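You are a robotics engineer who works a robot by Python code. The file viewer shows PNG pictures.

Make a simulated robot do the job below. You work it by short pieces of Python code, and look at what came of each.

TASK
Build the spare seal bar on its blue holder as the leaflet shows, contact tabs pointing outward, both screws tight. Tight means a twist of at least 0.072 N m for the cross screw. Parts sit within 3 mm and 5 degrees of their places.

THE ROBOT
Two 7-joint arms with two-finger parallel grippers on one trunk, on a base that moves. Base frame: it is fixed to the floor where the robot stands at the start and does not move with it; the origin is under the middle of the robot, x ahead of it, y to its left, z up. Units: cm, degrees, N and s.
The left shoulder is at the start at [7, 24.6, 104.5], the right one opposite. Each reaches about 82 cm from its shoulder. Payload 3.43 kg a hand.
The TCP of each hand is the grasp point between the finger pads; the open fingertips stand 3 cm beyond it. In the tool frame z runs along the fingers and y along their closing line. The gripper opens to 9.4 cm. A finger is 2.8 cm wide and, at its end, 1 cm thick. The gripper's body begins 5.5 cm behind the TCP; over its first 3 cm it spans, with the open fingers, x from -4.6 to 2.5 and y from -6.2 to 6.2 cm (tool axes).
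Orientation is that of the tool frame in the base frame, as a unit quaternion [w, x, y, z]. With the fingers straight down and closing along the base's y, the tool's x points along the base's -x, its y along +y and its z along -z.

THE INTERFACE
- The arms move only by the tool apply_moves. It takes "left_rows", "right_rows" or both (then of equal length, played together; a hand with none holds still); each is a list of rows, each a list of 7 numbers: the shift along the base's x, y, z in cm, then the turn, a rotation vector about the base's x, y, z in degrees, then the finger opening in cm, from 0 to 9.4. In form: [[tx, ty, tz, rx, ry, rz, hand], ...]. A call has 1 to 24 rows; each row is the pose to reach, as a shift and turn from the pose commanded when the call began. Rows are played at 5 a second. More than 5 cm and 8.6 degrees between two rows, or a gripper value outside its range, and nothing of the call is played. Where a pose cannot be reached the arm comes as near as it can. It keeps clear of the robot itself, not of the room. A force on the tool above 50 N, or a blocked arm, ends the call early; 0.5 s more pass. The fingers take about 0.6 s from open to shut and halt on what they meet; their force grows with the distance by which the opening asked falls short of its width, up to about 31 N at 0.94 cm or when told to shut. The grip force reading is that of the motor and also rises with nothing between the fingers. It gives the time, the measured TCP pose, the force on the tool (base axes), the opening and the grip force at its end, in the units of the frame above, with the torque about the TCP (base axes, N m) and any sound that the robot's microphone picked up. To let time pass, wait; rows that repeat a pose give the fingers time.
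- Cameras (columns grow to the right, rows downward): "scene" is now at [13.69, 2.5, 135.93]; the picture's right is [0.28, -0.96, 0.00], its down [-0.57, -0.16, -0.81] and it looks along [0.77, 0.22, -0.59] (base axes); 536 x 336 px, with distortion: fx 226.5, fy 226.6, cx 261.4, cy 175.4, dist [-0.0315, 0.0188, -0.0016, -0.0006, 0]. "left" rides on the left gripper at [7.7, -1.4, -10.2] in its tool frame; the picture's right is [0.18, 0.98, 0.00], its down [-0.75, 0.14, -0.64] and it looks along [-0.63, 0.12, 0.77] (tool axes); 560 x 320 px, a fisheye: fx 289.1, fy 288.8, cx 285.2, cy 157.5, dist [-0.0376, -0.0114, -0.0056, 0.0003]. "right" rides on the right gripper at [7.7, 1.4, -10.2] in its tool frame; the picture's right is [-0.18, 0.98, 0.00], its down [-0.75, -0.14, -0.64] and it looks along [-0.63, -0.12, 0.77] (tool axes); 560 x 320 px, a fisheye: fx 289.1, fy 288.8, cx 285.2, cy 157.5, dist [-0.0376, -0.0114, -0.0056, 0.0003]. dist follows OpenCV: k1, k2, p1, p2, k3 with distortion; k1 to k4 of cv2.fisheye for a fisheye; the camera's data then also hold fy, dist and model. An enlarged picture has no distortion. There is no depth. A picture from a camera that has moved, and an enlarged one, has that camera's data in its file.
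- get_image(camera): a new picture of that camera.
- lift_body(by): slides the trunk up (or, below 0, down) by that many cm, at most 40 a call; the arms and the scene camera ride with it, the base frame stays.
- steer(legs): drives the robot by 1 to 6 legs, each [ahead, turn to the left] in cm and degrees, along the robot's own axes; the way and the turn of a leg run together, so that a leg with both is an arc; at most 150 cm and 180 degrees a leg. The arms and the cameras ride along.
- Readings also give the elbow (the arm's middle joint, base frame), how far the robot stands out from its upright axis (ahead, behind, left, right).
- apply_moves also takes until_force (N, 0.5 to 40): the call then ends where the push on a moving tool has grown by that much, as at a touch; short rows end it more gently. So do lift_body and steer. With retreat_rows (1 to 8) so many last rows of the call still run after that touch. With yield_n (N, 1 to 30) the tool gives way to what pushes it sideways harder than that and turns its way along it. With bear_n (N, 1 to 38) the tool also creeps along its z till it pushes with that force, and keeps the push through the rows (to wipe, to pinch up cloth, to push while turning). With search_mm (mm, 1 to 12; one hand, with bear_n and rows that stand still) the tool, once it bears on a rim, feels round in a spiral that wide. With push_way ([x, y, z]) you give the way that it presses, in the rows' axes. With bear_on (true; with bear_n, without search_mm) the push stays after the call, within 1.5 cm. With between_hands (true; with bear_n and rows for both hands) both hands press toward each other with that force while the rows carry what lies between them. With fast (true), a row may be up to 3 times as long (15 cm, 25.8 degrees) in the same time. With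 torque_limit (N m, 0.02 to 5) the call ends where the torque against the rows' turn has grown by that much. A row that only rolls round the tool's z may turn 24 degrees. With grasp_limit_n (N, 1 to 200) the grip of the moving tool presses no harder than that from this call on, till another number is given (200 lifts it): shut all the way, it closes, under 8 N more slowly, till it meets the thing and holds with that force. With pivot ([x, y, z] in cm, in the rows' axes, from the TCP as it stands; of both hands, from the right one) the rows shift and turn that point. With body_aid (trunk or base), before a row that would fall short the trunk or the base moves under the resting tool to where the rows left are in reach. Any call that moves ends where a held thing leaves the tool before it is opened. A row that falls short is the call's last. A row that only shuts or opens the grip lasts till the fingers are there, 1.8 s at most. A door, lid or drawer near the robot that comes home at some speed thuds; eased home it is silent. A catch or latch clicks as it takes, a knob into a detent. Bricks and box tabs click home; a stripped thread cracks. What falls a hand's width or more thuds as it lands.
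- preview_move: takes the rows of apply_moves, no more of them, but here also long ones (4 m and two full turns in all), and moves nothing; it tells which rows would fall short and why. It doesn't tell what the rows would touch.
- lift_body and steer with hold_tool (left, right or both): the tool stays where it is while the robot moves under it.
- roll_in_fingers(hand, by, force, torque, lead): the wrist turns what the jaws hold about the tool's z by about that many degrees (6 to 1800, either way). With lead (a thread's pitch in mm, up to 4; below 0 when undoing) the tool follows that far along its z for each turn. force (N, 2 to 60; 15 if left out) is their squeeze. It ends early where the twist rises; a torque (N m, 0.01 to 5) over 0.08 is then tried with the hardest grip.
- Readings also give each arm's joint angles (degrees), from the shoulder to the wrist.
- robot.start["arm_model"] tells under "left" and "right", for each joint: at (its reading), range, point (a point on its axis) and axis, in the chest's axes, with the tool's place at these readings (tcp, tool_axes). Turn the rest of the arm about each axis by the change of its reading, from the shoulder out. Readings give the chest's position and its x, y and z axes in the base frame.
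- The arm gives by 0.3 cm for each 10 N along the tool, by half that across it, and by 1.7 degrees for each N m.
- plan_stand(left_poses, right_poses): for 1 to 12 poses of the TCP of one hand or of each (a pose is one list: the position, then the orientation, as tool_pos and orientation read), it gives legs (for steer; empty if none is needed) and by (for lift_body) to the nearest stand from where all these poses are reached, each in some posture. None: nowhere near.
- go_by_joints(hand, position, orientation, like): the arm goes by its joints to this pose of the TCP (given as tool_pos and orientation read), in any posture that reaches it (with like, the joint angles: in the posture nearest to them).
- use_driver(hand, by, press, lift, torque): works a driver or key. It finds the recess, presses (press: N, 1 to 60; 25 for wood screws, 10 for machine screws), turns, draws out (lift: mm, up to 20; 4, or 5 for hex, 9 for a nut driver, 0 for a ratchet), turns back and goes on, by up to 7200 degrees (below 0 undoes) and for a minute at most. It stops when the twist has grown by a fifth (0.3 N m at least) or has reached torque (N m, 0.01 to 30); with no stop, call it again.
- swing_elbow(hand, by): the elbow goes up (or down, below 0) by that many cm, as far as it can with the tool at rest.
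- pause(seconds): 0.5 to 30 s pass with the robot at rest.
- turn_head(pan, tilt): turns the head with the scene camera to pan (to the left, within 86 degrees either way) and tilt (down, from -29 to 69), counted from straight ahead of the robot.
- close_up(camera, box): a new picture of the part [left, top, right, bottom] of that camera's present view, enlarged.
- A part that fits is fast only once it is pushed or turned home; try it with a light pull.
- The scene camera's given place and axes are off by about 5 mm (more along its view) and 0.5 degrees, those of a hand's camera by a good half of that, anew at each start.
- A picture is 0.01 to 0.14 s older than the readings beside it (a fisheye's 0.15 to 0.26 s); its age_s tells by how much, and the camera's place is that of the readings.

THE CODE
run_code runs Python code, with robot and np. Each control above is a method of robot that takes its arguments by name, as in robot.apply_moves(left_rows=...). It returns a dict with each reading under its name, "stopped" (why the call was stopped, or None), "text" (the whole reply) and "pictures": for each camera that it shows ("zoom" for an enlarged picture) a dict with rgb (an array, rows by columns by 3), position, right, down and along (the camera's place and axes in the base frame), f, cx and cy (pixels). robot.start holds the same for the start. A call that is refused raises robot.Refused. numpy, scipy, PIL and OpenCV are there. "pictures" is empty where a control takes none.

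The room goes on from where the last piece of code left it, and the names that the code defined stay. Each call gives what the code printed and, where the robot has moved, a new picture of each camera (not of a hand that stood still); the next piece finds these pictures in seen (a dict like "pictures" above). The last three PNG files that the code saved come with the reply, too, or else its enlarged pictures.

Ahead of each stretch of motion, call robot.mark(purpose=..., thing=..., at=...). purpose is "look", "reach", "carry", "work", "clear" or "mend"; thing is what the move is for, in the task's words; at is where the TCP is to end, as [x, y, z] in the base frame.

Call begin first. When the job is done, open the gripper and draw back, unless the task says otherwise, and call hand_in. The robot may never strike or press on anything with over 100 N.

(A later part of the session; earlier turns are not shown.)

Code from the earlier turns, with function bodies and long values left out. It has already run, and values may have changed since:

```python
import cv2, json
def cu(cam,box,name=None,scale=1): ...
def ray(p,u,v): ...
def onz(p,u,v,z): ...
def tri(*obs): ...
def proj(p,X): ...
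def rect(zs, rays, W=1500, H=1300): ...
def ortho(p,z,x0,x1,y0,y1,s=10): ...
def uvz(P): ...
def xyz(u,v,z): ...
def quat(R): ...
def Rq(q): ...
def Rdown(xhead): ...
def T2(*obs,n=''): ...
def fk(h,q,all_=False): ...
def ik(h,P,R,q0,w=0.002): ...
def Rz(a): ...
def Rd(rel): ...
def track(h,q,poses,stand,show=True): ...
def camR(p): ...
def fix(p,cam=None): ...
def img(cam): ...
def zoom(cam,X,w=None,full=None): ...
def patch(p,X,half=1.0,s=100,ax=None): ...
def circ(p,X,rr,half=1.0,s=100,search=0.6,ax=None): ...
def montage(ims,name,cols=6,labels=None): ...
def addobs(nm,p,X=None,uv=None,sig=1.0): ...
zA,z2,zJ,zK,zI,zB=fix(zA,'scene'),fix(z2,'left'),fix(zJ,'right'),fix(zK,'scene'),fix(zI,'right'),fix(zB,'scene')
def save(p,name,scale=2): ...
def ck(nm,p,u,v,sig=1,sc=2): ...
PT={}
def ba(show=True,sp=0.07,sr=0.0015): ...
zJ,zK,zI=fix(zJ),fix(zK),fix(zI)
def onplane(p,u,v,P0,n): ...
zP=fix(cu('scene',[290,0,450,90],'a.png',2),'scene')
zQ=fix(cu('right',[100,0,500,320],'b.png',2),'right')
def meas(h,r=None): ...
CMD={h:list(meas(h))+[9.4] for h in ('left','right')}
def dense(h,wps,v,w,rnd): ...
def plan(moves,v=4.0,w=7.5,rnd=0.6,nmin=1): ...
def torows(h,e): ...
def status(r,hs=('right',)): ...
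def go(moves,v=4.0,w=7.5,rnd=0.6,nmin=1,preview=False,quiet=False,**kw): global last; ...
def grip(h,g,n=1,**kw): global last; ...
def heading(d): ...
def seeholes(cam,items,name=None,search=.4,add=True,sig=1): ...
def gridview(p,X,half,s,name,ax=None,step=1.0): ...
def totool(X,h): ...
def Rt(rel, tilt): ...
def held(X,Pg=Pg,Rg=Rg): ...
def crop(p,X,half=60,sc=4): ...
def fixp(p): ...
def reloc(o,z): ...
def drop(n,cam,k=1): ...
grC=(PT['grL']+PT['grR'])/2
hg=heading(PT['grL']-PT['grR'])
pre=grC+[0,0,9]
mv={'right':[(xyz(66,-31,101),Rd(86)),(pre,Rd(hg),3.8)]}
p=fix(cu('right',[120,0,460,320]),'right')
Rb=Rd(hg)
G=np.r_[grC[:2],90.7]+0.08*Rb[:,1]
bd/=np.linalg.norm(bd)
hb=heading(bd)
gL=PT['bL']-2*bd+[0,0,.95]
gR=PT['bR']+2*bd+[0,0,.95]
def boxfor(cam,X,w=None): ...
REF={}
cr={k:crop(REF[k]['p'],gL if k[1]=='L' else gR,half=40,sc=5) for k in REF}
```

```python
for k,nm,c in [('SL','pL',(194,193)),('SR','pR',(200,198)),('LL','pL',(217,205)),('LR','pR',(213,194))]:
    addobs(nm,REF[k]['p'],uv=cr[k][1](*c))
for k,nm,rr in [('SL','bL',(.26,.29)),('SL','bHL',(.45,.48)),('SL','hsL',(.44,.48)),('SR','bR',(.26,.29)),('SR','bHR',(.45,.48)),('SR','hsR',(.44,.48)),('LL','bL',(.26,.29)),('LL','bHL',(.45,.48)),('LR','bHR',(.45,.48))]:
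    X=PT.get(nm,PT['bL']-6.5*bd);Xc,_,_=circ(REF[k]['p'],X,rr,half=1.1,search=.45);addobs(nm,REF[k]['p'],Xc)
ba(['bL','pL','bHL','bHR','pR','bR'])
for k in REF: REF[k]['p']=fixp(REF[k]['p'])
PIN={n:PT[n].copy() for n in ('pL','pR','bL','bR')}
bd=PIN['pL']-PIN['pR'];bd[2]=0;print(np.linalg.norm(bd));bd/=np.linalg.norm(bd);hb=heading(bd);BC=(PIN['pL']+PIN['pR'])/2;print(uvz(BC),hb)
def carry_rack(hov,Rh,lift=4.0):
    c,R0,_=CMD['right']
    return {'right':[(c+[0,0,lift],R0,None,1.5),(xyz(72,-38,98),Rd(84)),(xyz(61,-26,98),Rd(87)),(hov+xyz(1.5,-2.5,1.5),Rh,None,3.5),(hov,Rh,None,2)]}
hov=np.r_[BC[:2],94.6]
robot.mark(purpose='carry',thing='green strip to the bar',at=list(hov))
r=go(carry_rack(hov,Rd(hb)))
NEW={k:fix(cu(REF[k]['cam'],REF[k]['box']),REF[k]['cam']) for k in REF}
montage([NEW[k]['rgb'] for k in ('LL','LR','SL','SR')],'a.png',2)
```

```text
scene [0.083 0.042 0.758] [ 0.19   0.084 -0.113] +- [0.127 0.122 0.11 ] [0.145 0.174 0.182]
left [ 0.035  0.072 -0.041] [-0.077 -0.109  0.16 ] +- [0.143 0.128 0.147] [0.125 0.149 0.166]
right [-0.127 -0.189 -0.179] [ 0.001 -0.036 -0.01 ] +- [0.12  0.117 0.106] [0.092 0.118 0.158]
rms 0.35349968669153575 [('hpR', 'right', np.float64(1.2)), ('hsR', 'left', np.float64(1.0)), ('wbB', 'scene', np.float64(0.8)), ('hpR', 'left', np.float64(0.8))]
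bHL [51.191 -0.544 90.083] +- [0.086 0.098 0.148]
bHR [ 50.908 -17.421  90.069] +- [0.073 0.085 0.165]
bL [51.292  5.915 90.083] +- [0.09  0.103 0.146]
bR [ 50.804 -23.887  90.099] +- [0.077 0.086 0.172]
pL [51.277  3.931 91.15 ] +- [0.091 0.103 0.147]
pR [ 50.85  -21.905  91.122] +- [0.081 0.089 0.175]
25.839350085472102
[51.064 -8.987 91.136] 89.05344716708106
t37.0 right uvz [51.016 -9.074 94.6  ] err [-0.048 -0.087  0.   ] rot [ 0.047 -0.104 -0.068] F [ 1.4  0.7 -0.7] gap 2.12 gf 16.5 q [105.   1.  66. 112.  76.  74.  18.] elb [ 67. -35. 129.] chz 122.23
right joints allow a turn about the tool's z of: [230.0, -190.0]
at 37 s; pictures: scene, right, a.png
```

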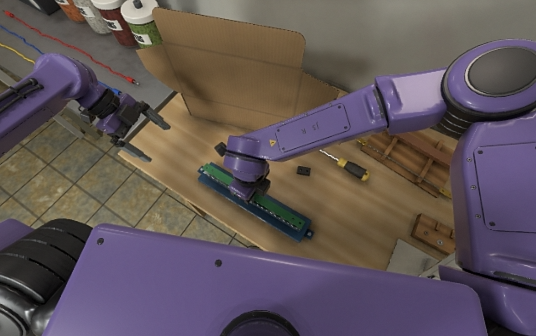

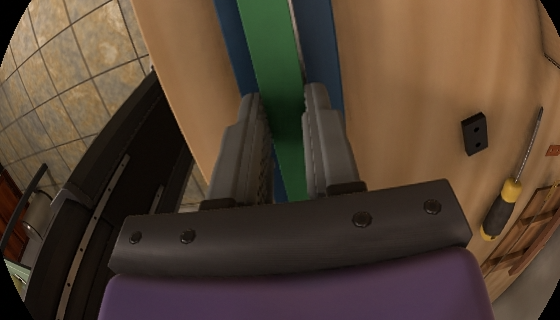

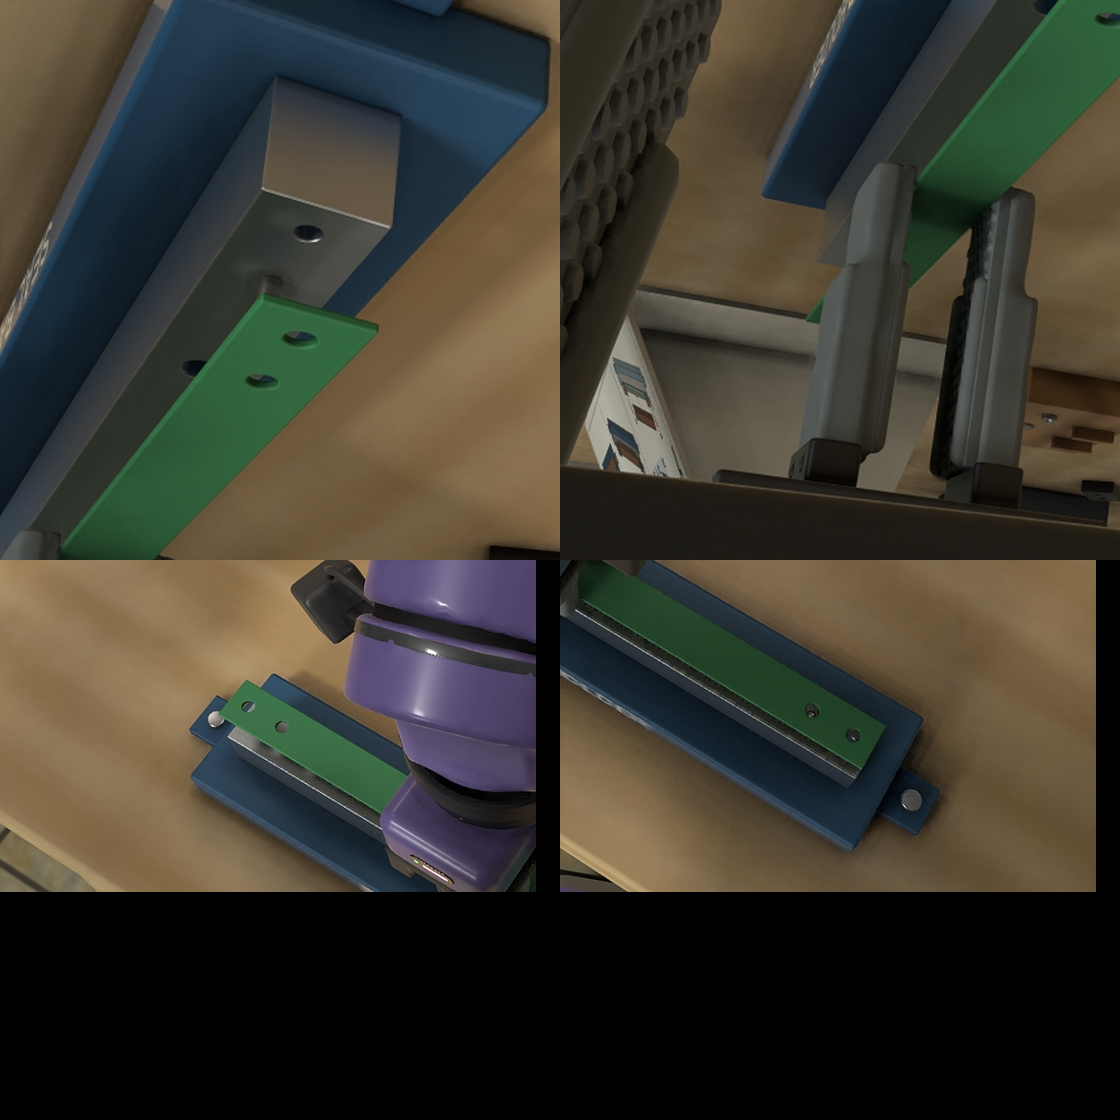

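```python
ANCH={'LL':[(275,77),(535,105),(175,22),(400,116)],'LR':[(203,192),(215,150)],'SL':[(192,216),(190,176),(216,140)],'SR':[(351,240),(292,289),(361,157),(378,228)]}
def gmag(a):
    g=cv2.GaussianBlur(np.log(a.astype(np.float32)+12),(0,0),1.0)
    return np.sqrt((cv2.Sobel(g,cv2.CV_32F,1,0)**2+cv2.Sobel(g,cv2.CV_32F,0,1)**2).sum(2))
def snap(k,show=True,S=14):
    ref=REF[k]['p'];new=cu(REF[k]['cam'],REF[k]['box']);A=np.pad(gmag(ref['rgb']),60,mode='edge');B=np.pad(gmag(new['rgb']),60,mode='edge');fl=[]
    for u,v in ANCH[k]:
        u+=60;v+=60;h=13;m=cv2.matchTemplate(B[v-h-S:v+h+S+1,u-h-S:u+h+S+1],A[v-h:v+h+1,u-h:u+h+1],cv2.TM_CCOEFF_NORMED)
        i,j=np.unravel_index(m.argmax(),m.shape)
        if m[i,j]>.75 and 0<i<2*S and 0<j<2*S:
            fl.append([j-S+.5*(m[i,j-1]-m[i,j+1])/(m[i,j-1]-2*m[i,j]+m[i,j+1]),i-S+.5*(m[i-1,j]-m[i+1,j])/(m[i-1,j]-2*m[i,j]+m[i+1,j])])
    d=np.median(fl,0) if fl else np.zeros(2)
    if show: print(k,'flow',d.round(2),len(fl))
    return dict(ref,rgb=new['rgb'],cx=ref['cx']+d[0],cy=ref['cy']+d[1])
def hole2(ps,X,rr,search=.35,ims=None,it=2):
    for n in range(it):
        obs=[];vs=[]
        for p in ps:
            Xc,r,vv=circ(p,X,rr,half=rr[1]+(search if n==0 else .2)+.15,search=search if n==0 else .15);obs.append((p,*proj(p,Xc)));vs.append(vv)
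        if len(ps)>1: X,e=tri(*obs)
        else: X,e=Xc,None
    if ims is not None: ims+=vs
    return X,e
def longoff(zg,rr=(.3,.32),search=.5):
    N={k:snap(k) for k in ('LL','SL','SR')};ims=[]
    g=lambda n:np.r_[PIN[n][:2],zg]
    a,e=hole2([N['LL'],N['SL']],g('pL'),rr,search,ims);a2,e2=hole2([N['LL'],N['SL']],a+2*bd,rr,.3,ims)
    print('left hole',uvz(a),e,'off',uvz(PIN['pL']-a),'outer',uvz(a2),e2)
    b,_=hole2([N['SR']],np.r_[PIN['pR'][:2],a[2]-0.03],rr,.35,ims);b2,_=hole2([N['SR']],b-2*bd,rr,.2,ims)
    print('right hole',uvz(b),'off',uvz(PIN['pR']-b),'outer',uvz(b2),'span',np.linalg.norm(a-b))
    off=(PIN['pL']+PIN['pR']-a-b)/2;dy=hb-heading(a-b);print('offset',uvz(off),'yaw',dy)
    montage(ims,'a.png');return off,dy,N
off,dy,N=longoff(91.95)
p=fix(cu('right',[200,0,400,200]),'right');P,R=meas('right')
gridview(p,P+2.65*R[:,2],7,70,'b.png',ax=(R[:,1],-R[:,0]))
```

```text
LL flow [0.33 1.9 ] 4
SL flow [0.39 0.13] 3
SR flow [ 0.43 -0.05] 4
left hole [51.295  3.97  92.239] [0.021, 0.021] off [-0.018 -0.039 -1.09 ] outer [51.337  5.959 92.24 ] [0.019, 0.019]
right hole [ 50.67  -21.865  92.209] off [ 0.18  -0.04  -1.088] outer [ 50.627 -23.824  92.209] span 25.842034721715375
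offset [ 0.081 -0.039 -1.089] yaw 0.43967766779094575
at 37 s; pictures: a.png, b.png
```

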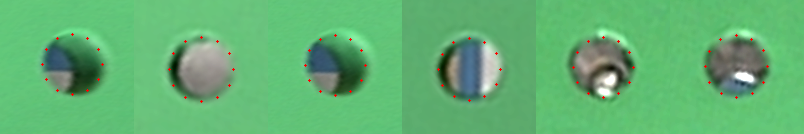

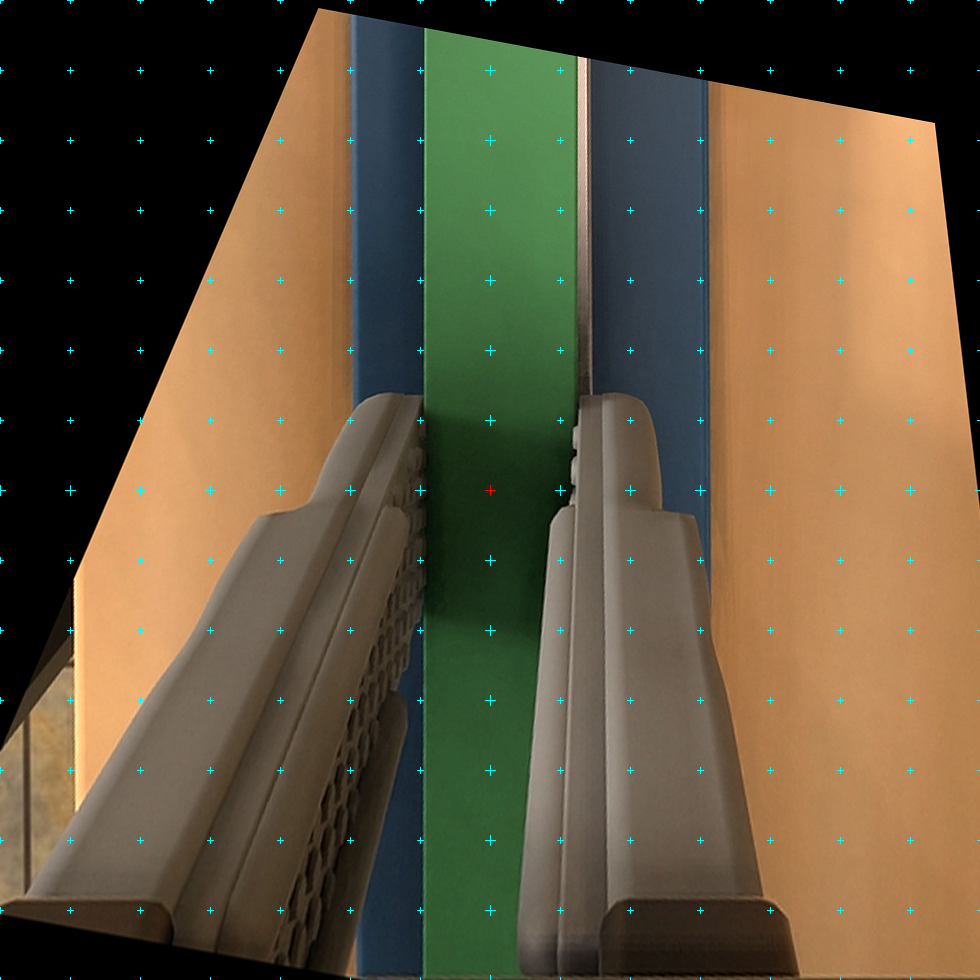

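```python
c=CMD['right'][0]+np.r_[off[:2],0];Rc=Rz(dy)@CMD['right'][1]
robot.mark(purpose='carry',thing='green strip onto the bar pins',at=list(c-[0,0,1.42]))
r=go({'right':[(c-[0,0,.45],Rc,None,0.2),(c-[0,0,1.42],Rc,None,0.2)]},until_force=3)
N={k:snap(k) for k in ('LL','SL','SR')}
montage([crop(N['LL'],PIN['pL'],120,2)[0],crop(N['SL'],PIN['pL'],48,5)[0],crop(N['SR'],PIN['pR'],48,5)[0]],'a.png')
```

```text
t39.2 right uvz [51.024 -9.095 93.12 ] err [-0.12  -0.069 -0.06 ] rot [ 0.     0.    -0.251] F [0.5 0.1 0. ] gap 2.12 gf 17.1 q [104.   1.  64. 111.  75.  72.  18.] elb [ 66. -34. 128.] chz 122.23
right joints allow a turn about the tool's z of: [230.0, -190.0]
LL flow [0.1  0.56] 4
SL flow [0.28 0.15] 3
SR flow [0.24 0.09] 4
at 39 s; pictures: scene, right, a.png
```

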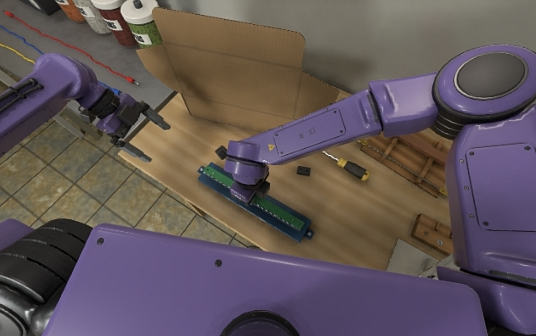

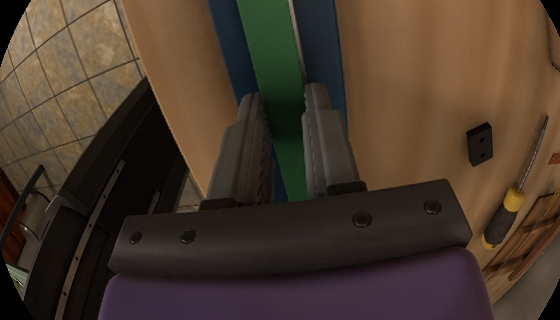

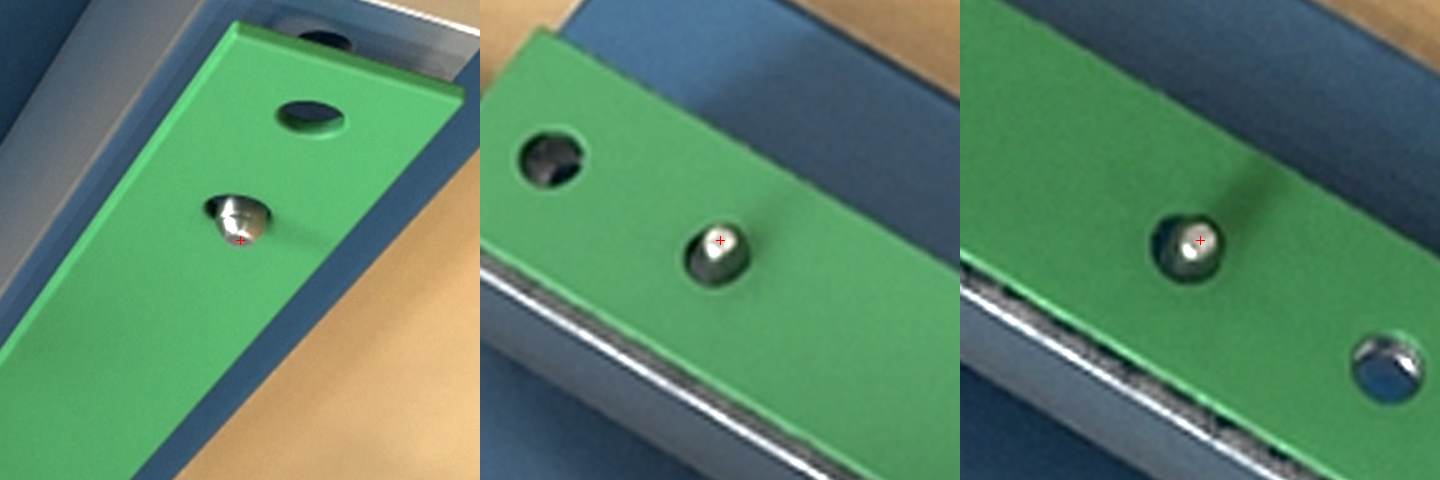

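```python
c=CMD['right'][0].copy()
robot.mark(purpose='clear',thing='green strip',at=list(c))
r=grip('right',3.0)
rbC=(PT['ribL']+PT['ribR'])/2;hr_=heading(PT['ribL']-PT['ribR']);Rb=Rd(hr_);print(uvz(rbC),hr_)
pre=np.r_[rbC[:2],94.5]
robot.mark(purpose='reach',thing='heater ribbon',at=list(pre))
r=go({'right':[(c+[0,0,4],None,3.0,2.5),(xyz(65,-30,99),Rd(86)),(pre+xyz(-2,1.5,2),Rb,2.4),(pre,Rb,2.2,2.5)]})
p=fix(cu('right',[180,0,400,220]),'right')
gridview(p,rbC,6,80,'a.png',ax=(Rb[:,1],-Rb[:,0]))
N={k:snap(k) for k in ('LL','SL','SR','LR')}
montage([crop(N['LL'],PIN['pL'],120,2)[0],crop(N['LR'],PIN['pR'],80,3)[0],crop(N['SL'],PIN['pL'],48,5)[0],crop(N['SR'],PIN['pR'],48,5)[0]],'b.png',2)
```

```text
t39.8 right uvz [51.049 -9.235 93.15 ] err [-0.095 -0.209 -0.03 ] rot [-0.104 -0.047  0.469] F [ 0.4 -0.2  0.4] gap 3.0 gf 0.1 q [104.   1.  64. 111.  75.  72.  18.] elb [ 67. -35. 128.] chz 122.23
right joints allow a turn about the tool's z of: [230.0, -190.0]
[ 83.514 -42.944  87.956] 81.2874064777637
t43.9 right uvz [ 83.477 -43.192  94.59 ] err [-0.037 -0.249  0.09 ] rot [ 0.215  0.08  -0.197] F [-0.1  0.8 -0.4] gap 2.2 gf 0.0 q [124.  62.  34. 103.  80.  73. -49.] elb [ 63. -65. 129.] chz 122.27
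right joints allow a turn about the tool's z of: [220.0, -120.0]
LL flow [ 0.97 -0.12] 4
SL flow [0.38 0.25] 3
SR flow [-0.09 -0.05] 4
LR flow [ 0.73 -0.54] 2
at 44 s; pictures: scene, right, a.png, b.png
```

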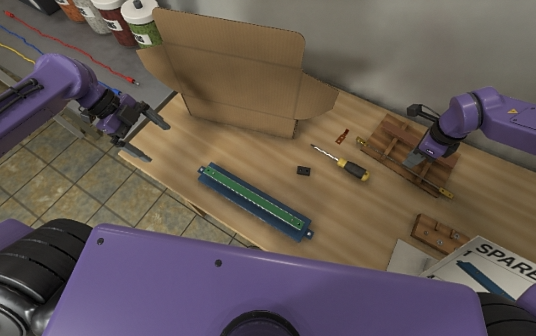

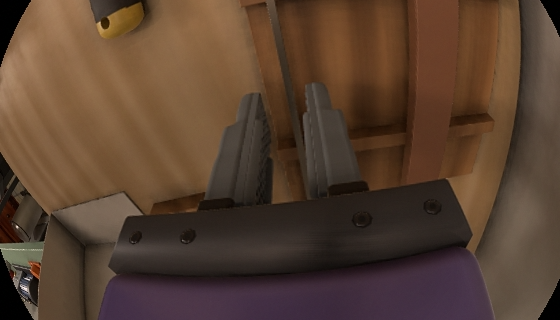

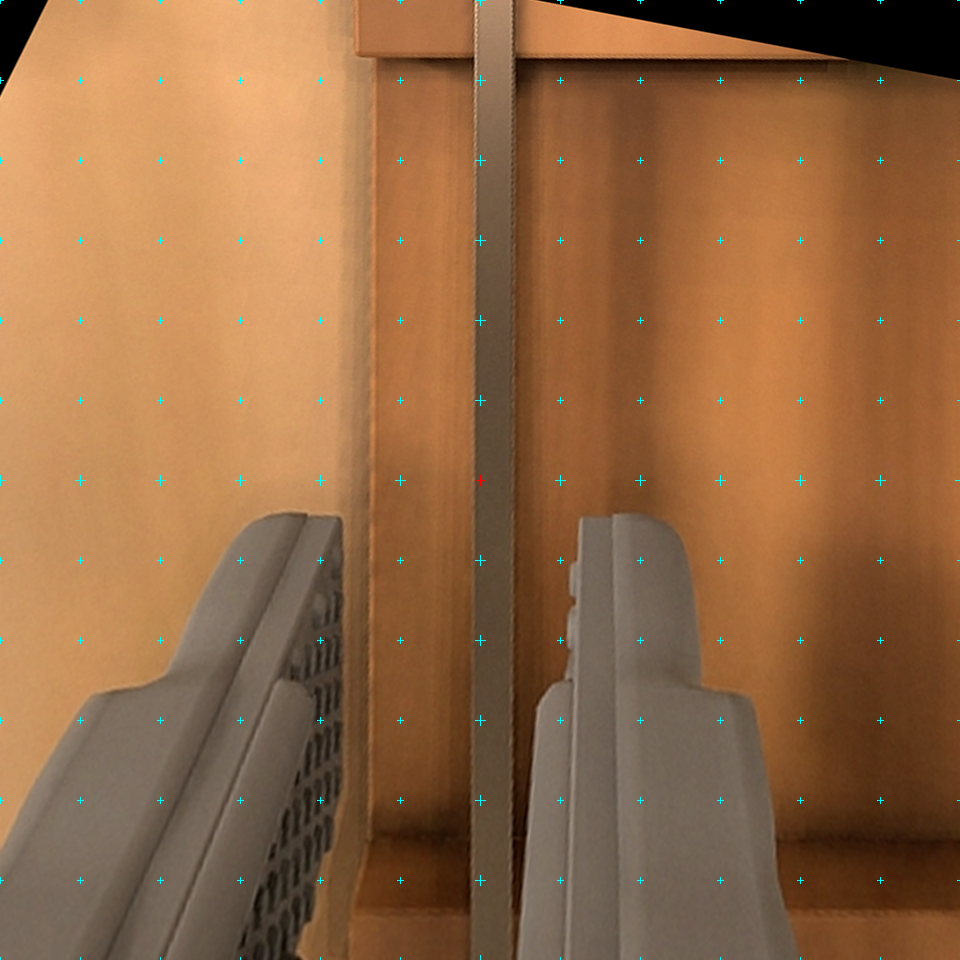

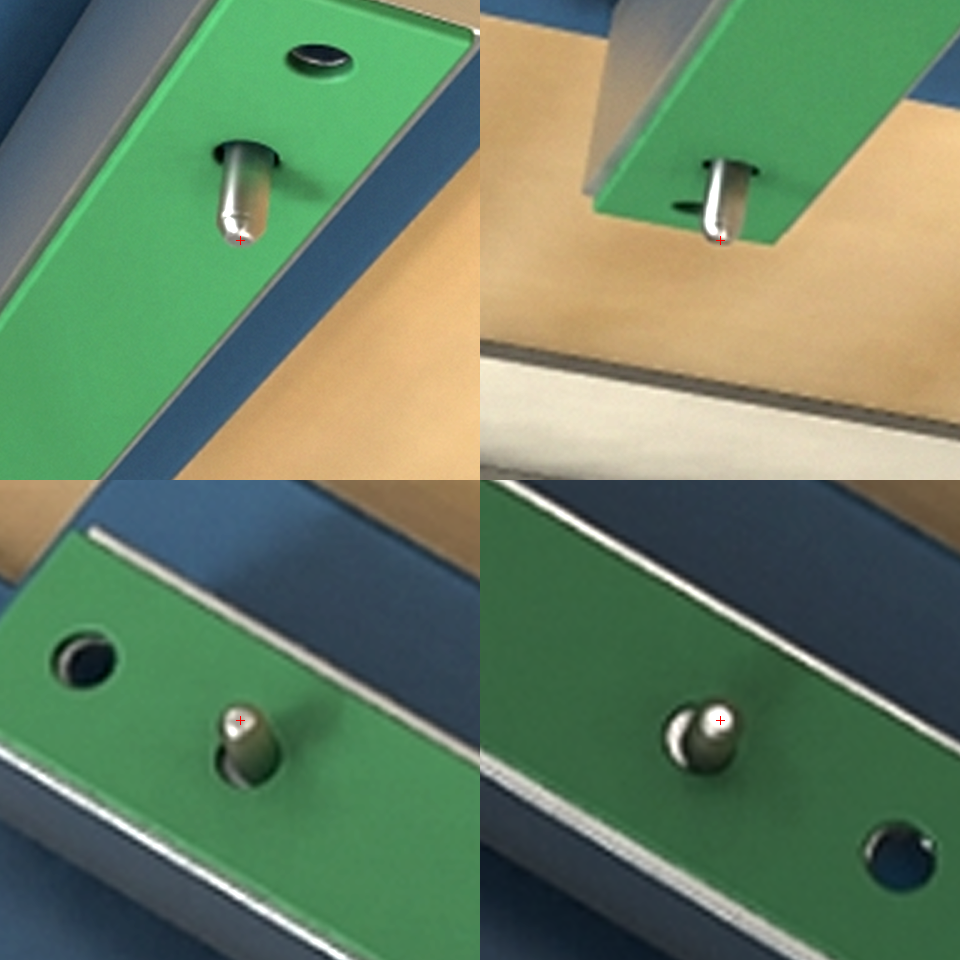

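```python
G=np.r_[rbC[:2],90.86]+0.04*Rb[:,1]
robot.mark(purpose='reach',thing='heater ribbon',at=list(G))
r=go({'right':[(G+[0,0,1.2],Rb,1.4,1.5),(G,Rb,1.1,.8)]})
r=grip('right',0,grasp_limit_n=15)
zV=fix(cu('right',[220,50,350,180],'a.png',2),'right')
save(zoom('scene',rbC,w=130),'b.png')
```

```text
t45.4 right uvz [ 83.506 -43.02   90.92 ] err [-0.047 -0.07   0.06 ] rot [ 0.135  0.295 -0.197] F [-0.3 -0.1 -0.3] gap 1.12 gf 0.0 q [117.  60.  35. 101.  81.  68. -47.] elb [ 64. -64. 128.] chz 122.27
right joints allow a turn about the tool's z of: [220.0, -120.0]
t46.2 right uvz [ 83.527 -43.011  90.9  ] err [-0.027 -0.061  0.04 ] rot [ 0.135  0.295 -0.197] F [ 0.1 -0.6  0.2] gap 0.41 gf 23.3 q [117.  60.  35. 100.  81.  68. -47.] elb [ 64. -64. 128.] chz 122.27
right joints allow a turn about the tool's z of: [220.0, -120.0]
at 46 s; pictures: scene, right, a.png, b.png
```

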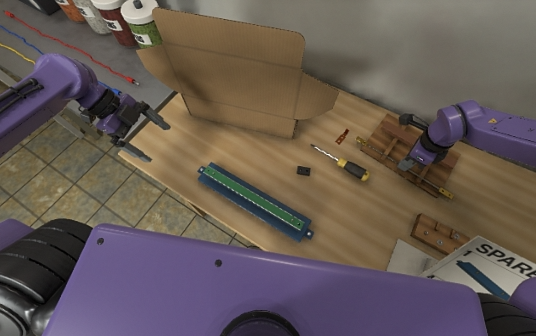

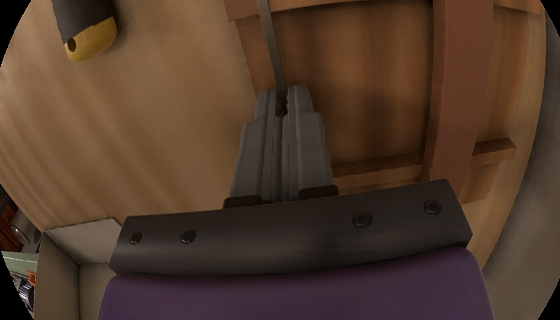

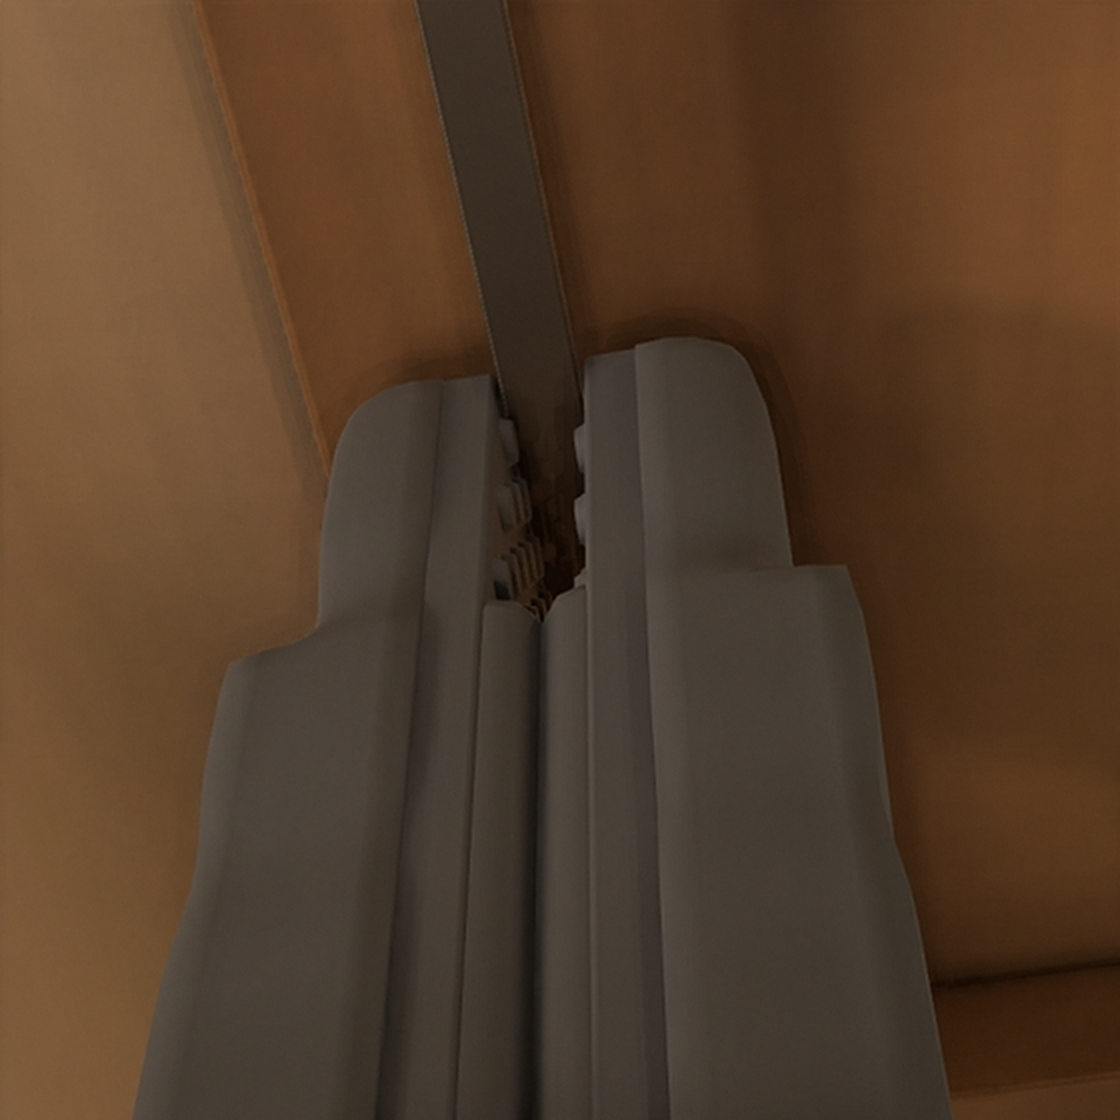

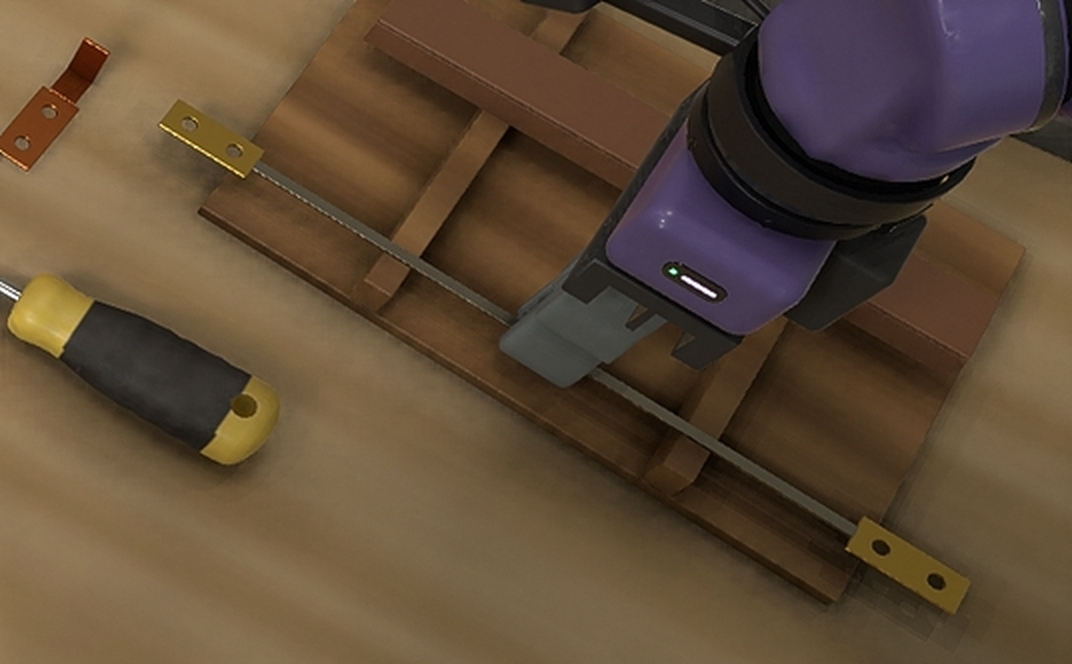

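```python
hov=np.r_[BC[:2],94.45]+xyz(.1,-.05,0)
robot.mark(purpose='carry',thing='heater ribbon to the bar',at=list(hov))
r=go(carry_rack(hov,Rd(hb+.3)))
off,dy,N=longoff(91.9)
montage([N[k]['rgb'] for k in ('LL','SL','SR')]+[snap('LR')['rgb']],'b.png',2)
```

```text
t50.4 right uvz [51.063 -9.234 94.35 ] err [-0.1   -0.197 -0.1  ] rot [-0.209 -0.095 -0.008] F [-0.1 -0.9  0.2] gap 0.42 gf 16.1 q [105.   1.  66. 111.  76.  74.  17.] elb [ 67. -35. 129.] chz 122.27
right joints allow a turn about the tool's z of: [230.0, -190.0]
LL flow [-0.18  2.08] 4
SL flow [1.05 0.39] 3
SR flow [0.82 0.54] 4
left hole [51.273  3.844 91.839] [0.052, 0.052] off [ 0.004  0.087 -0.689] outer [51.28   5.807 91.857] [0.041, 0.041]
right hole [ 50.96  -21.965  91.809] off [-0.11   0.06  -0.687] outer [ 50.937 -23.964  91.809] span 25.810327217255274
offset [-0.053  0.074 -0.688] yaw -0.2525734600119449
LR flow [0.73 0.56] 2
at 50 s; pictures: scene, right, a.png, b.png
```

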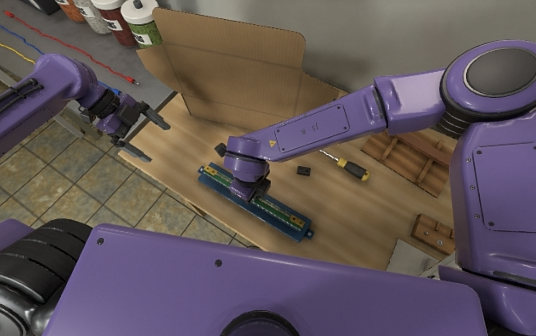

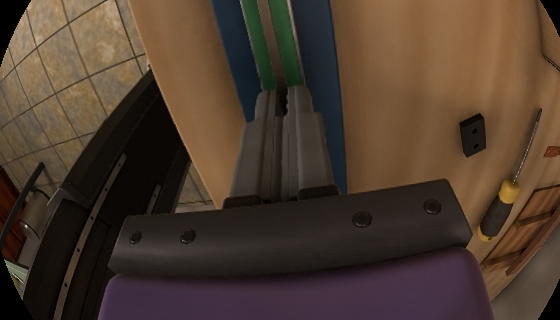

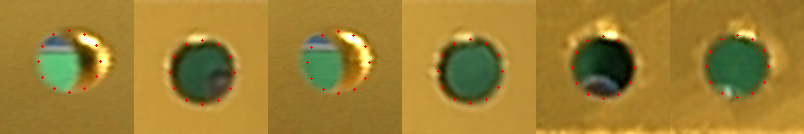

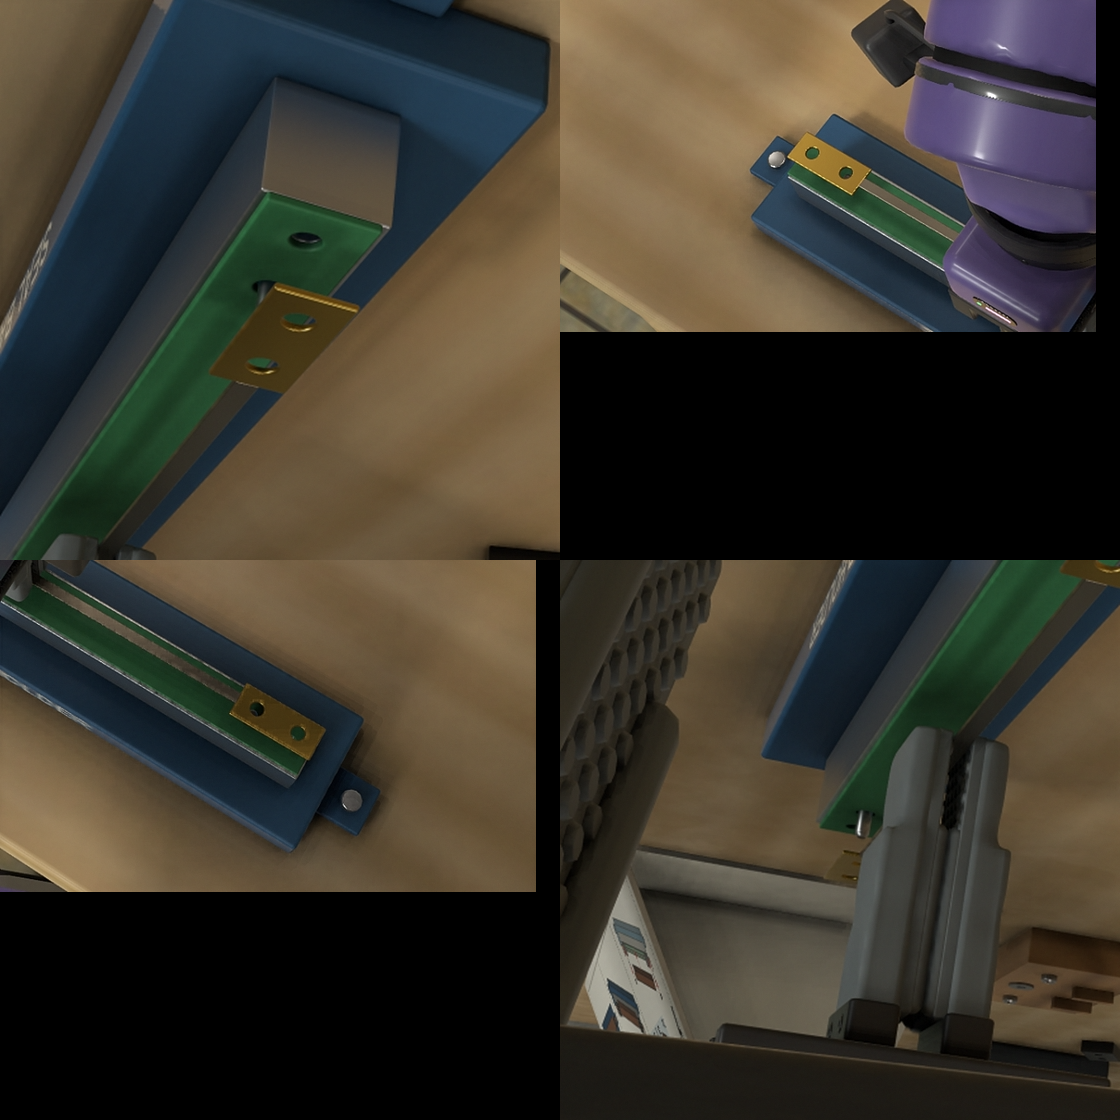

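```python
c=CMD['right'][0]+np.r_[off[:2],0];Rc=Rz(dy)@CMD['right'][1]
robot.mark(purpose='carry',thing='heater ribbon onto the bar pins',at=list(c-[0,0,1.12]))
r=go({'right':[(c-[0,0,.3],Rc,None,0.2),(c-[0,0,1.12],Rc,None,0.2)]},until_force=3)
def four(name='a.png',keys=('LL','LR','SL','SR'),dz=0):
    N={k:snap(k,False) for k in keys};hs={'LL':(120,2),'LR':(80,3),'SL':(48,5),'SR':(48,5)}
    montage([crop(N[k],PIN['p'+k[1]]+(bd if k[1]=='L' else -bd)*.7+[0,0,dz],*hs[k])[0] for k in keys],name,2);return N
N=four()
```

```text
t52.2 right uvz [50.957 -9.05  93.39 ] err [-0.154 -0.087  0.06 ] rot [-0.104 -0.047  0.141] F [ 0.6 -0.1 -0.9] gap 0.42 gf 16.4 q [104.   1.  64. 111.  75.  73.  18.] elb [ 66. -35. 127.] chz 122.27
right joints allow a turn about the tool's z of: [230.0, -190.0]
at 52 s; pictures: scene, right, a.png
```

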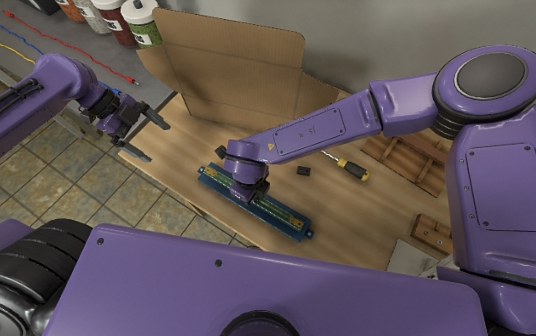

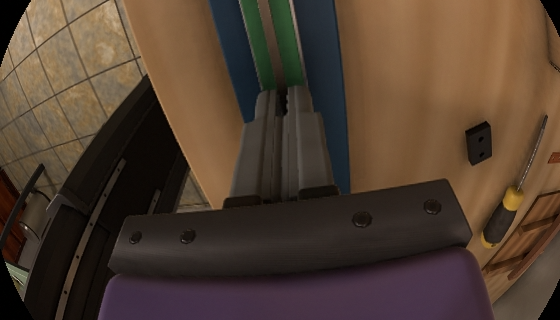

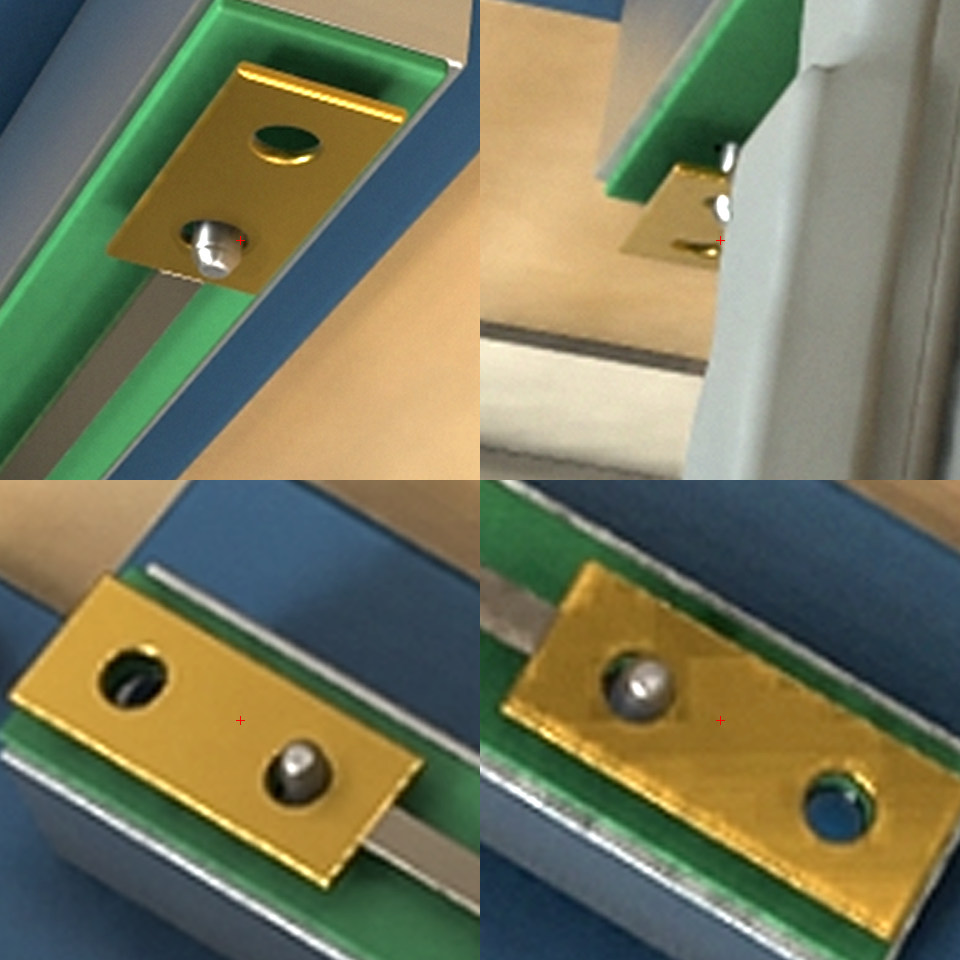

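```python
Xt=T2((fixp(zK),114,207),(fixp(z2),847,800),(fixp(zA),48,484),n='upright top')
ta,tb=PT['tab1a'],PT['tab1b'];td=tb-ta;td[2]=0;td/=np.linalg.norm(td);ht=heading(td);print(uvz(ta),ht,(Xt-ta)@td,Xt[2]-ta[2])
c=CMD['right'][0].copy()
robot.mark(purpose='clear',thing='heater ribbon',at=list(c))
r=grip('right',1.3)
Rb=Rd(ht+90);pre=np.r_[Xt[:2],94.5]
mv={'right':[(c+[0,0,4],None,1.3,2.5),(xyz(66,-32,98),Rd(86)),(xyz(82,-32,97),Rb,2.0),(pre,Rb,2.0,2.5)]}
go(mv,preview=True)
robot.mark(purpose='reach',thing='first contact tab',at=list(pre))
r=go(mv)
N=four('b.png')
zT=zoom('right',(ta+Xt)/2,w=120);save(zT,'a.png')
```

```text
upright top [81.969 39.161 87.795] uvz [ 87.721 -23.609  87.795] [0.048, 0.035, 0.021]
[ 83.127 -22.781  85.963] -9.670873350783602 4.668360955824423 1.8319458310164265
t52.8 right uvz [50.945 -9.08  93.37 ] err [-0.166 -0.117  0.04 ] rot [-0.104 -0.047  0.141] F [0.2 0.2 0. ] gap 1.32 gf 0.0 q [104.   1.  64. 111.  75.  73.  18.] elb [ 67. -34. 128.] chz 122.27
right joints allow a turn about the tool's z of: [230.0, -190.0]
19 rows: every row is in reach
t57.1 right uvz [ 87.648 -23.851  94.55 ] err [-0.073 -0.241  0.05 ] rot [-0.254  0.03  -0.007] F [ 0.5 -0.   0.6] gap 2.01 gf 0.1 q [104.  29.  52.  76.  90.  76. -42.] elb [ 70. -49. 127.] chz 122.25
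right joints allow a turn about the tool's z of: [210.0, -130.0]
at 57 s; pictures: scene, right, b.png, a.png
```

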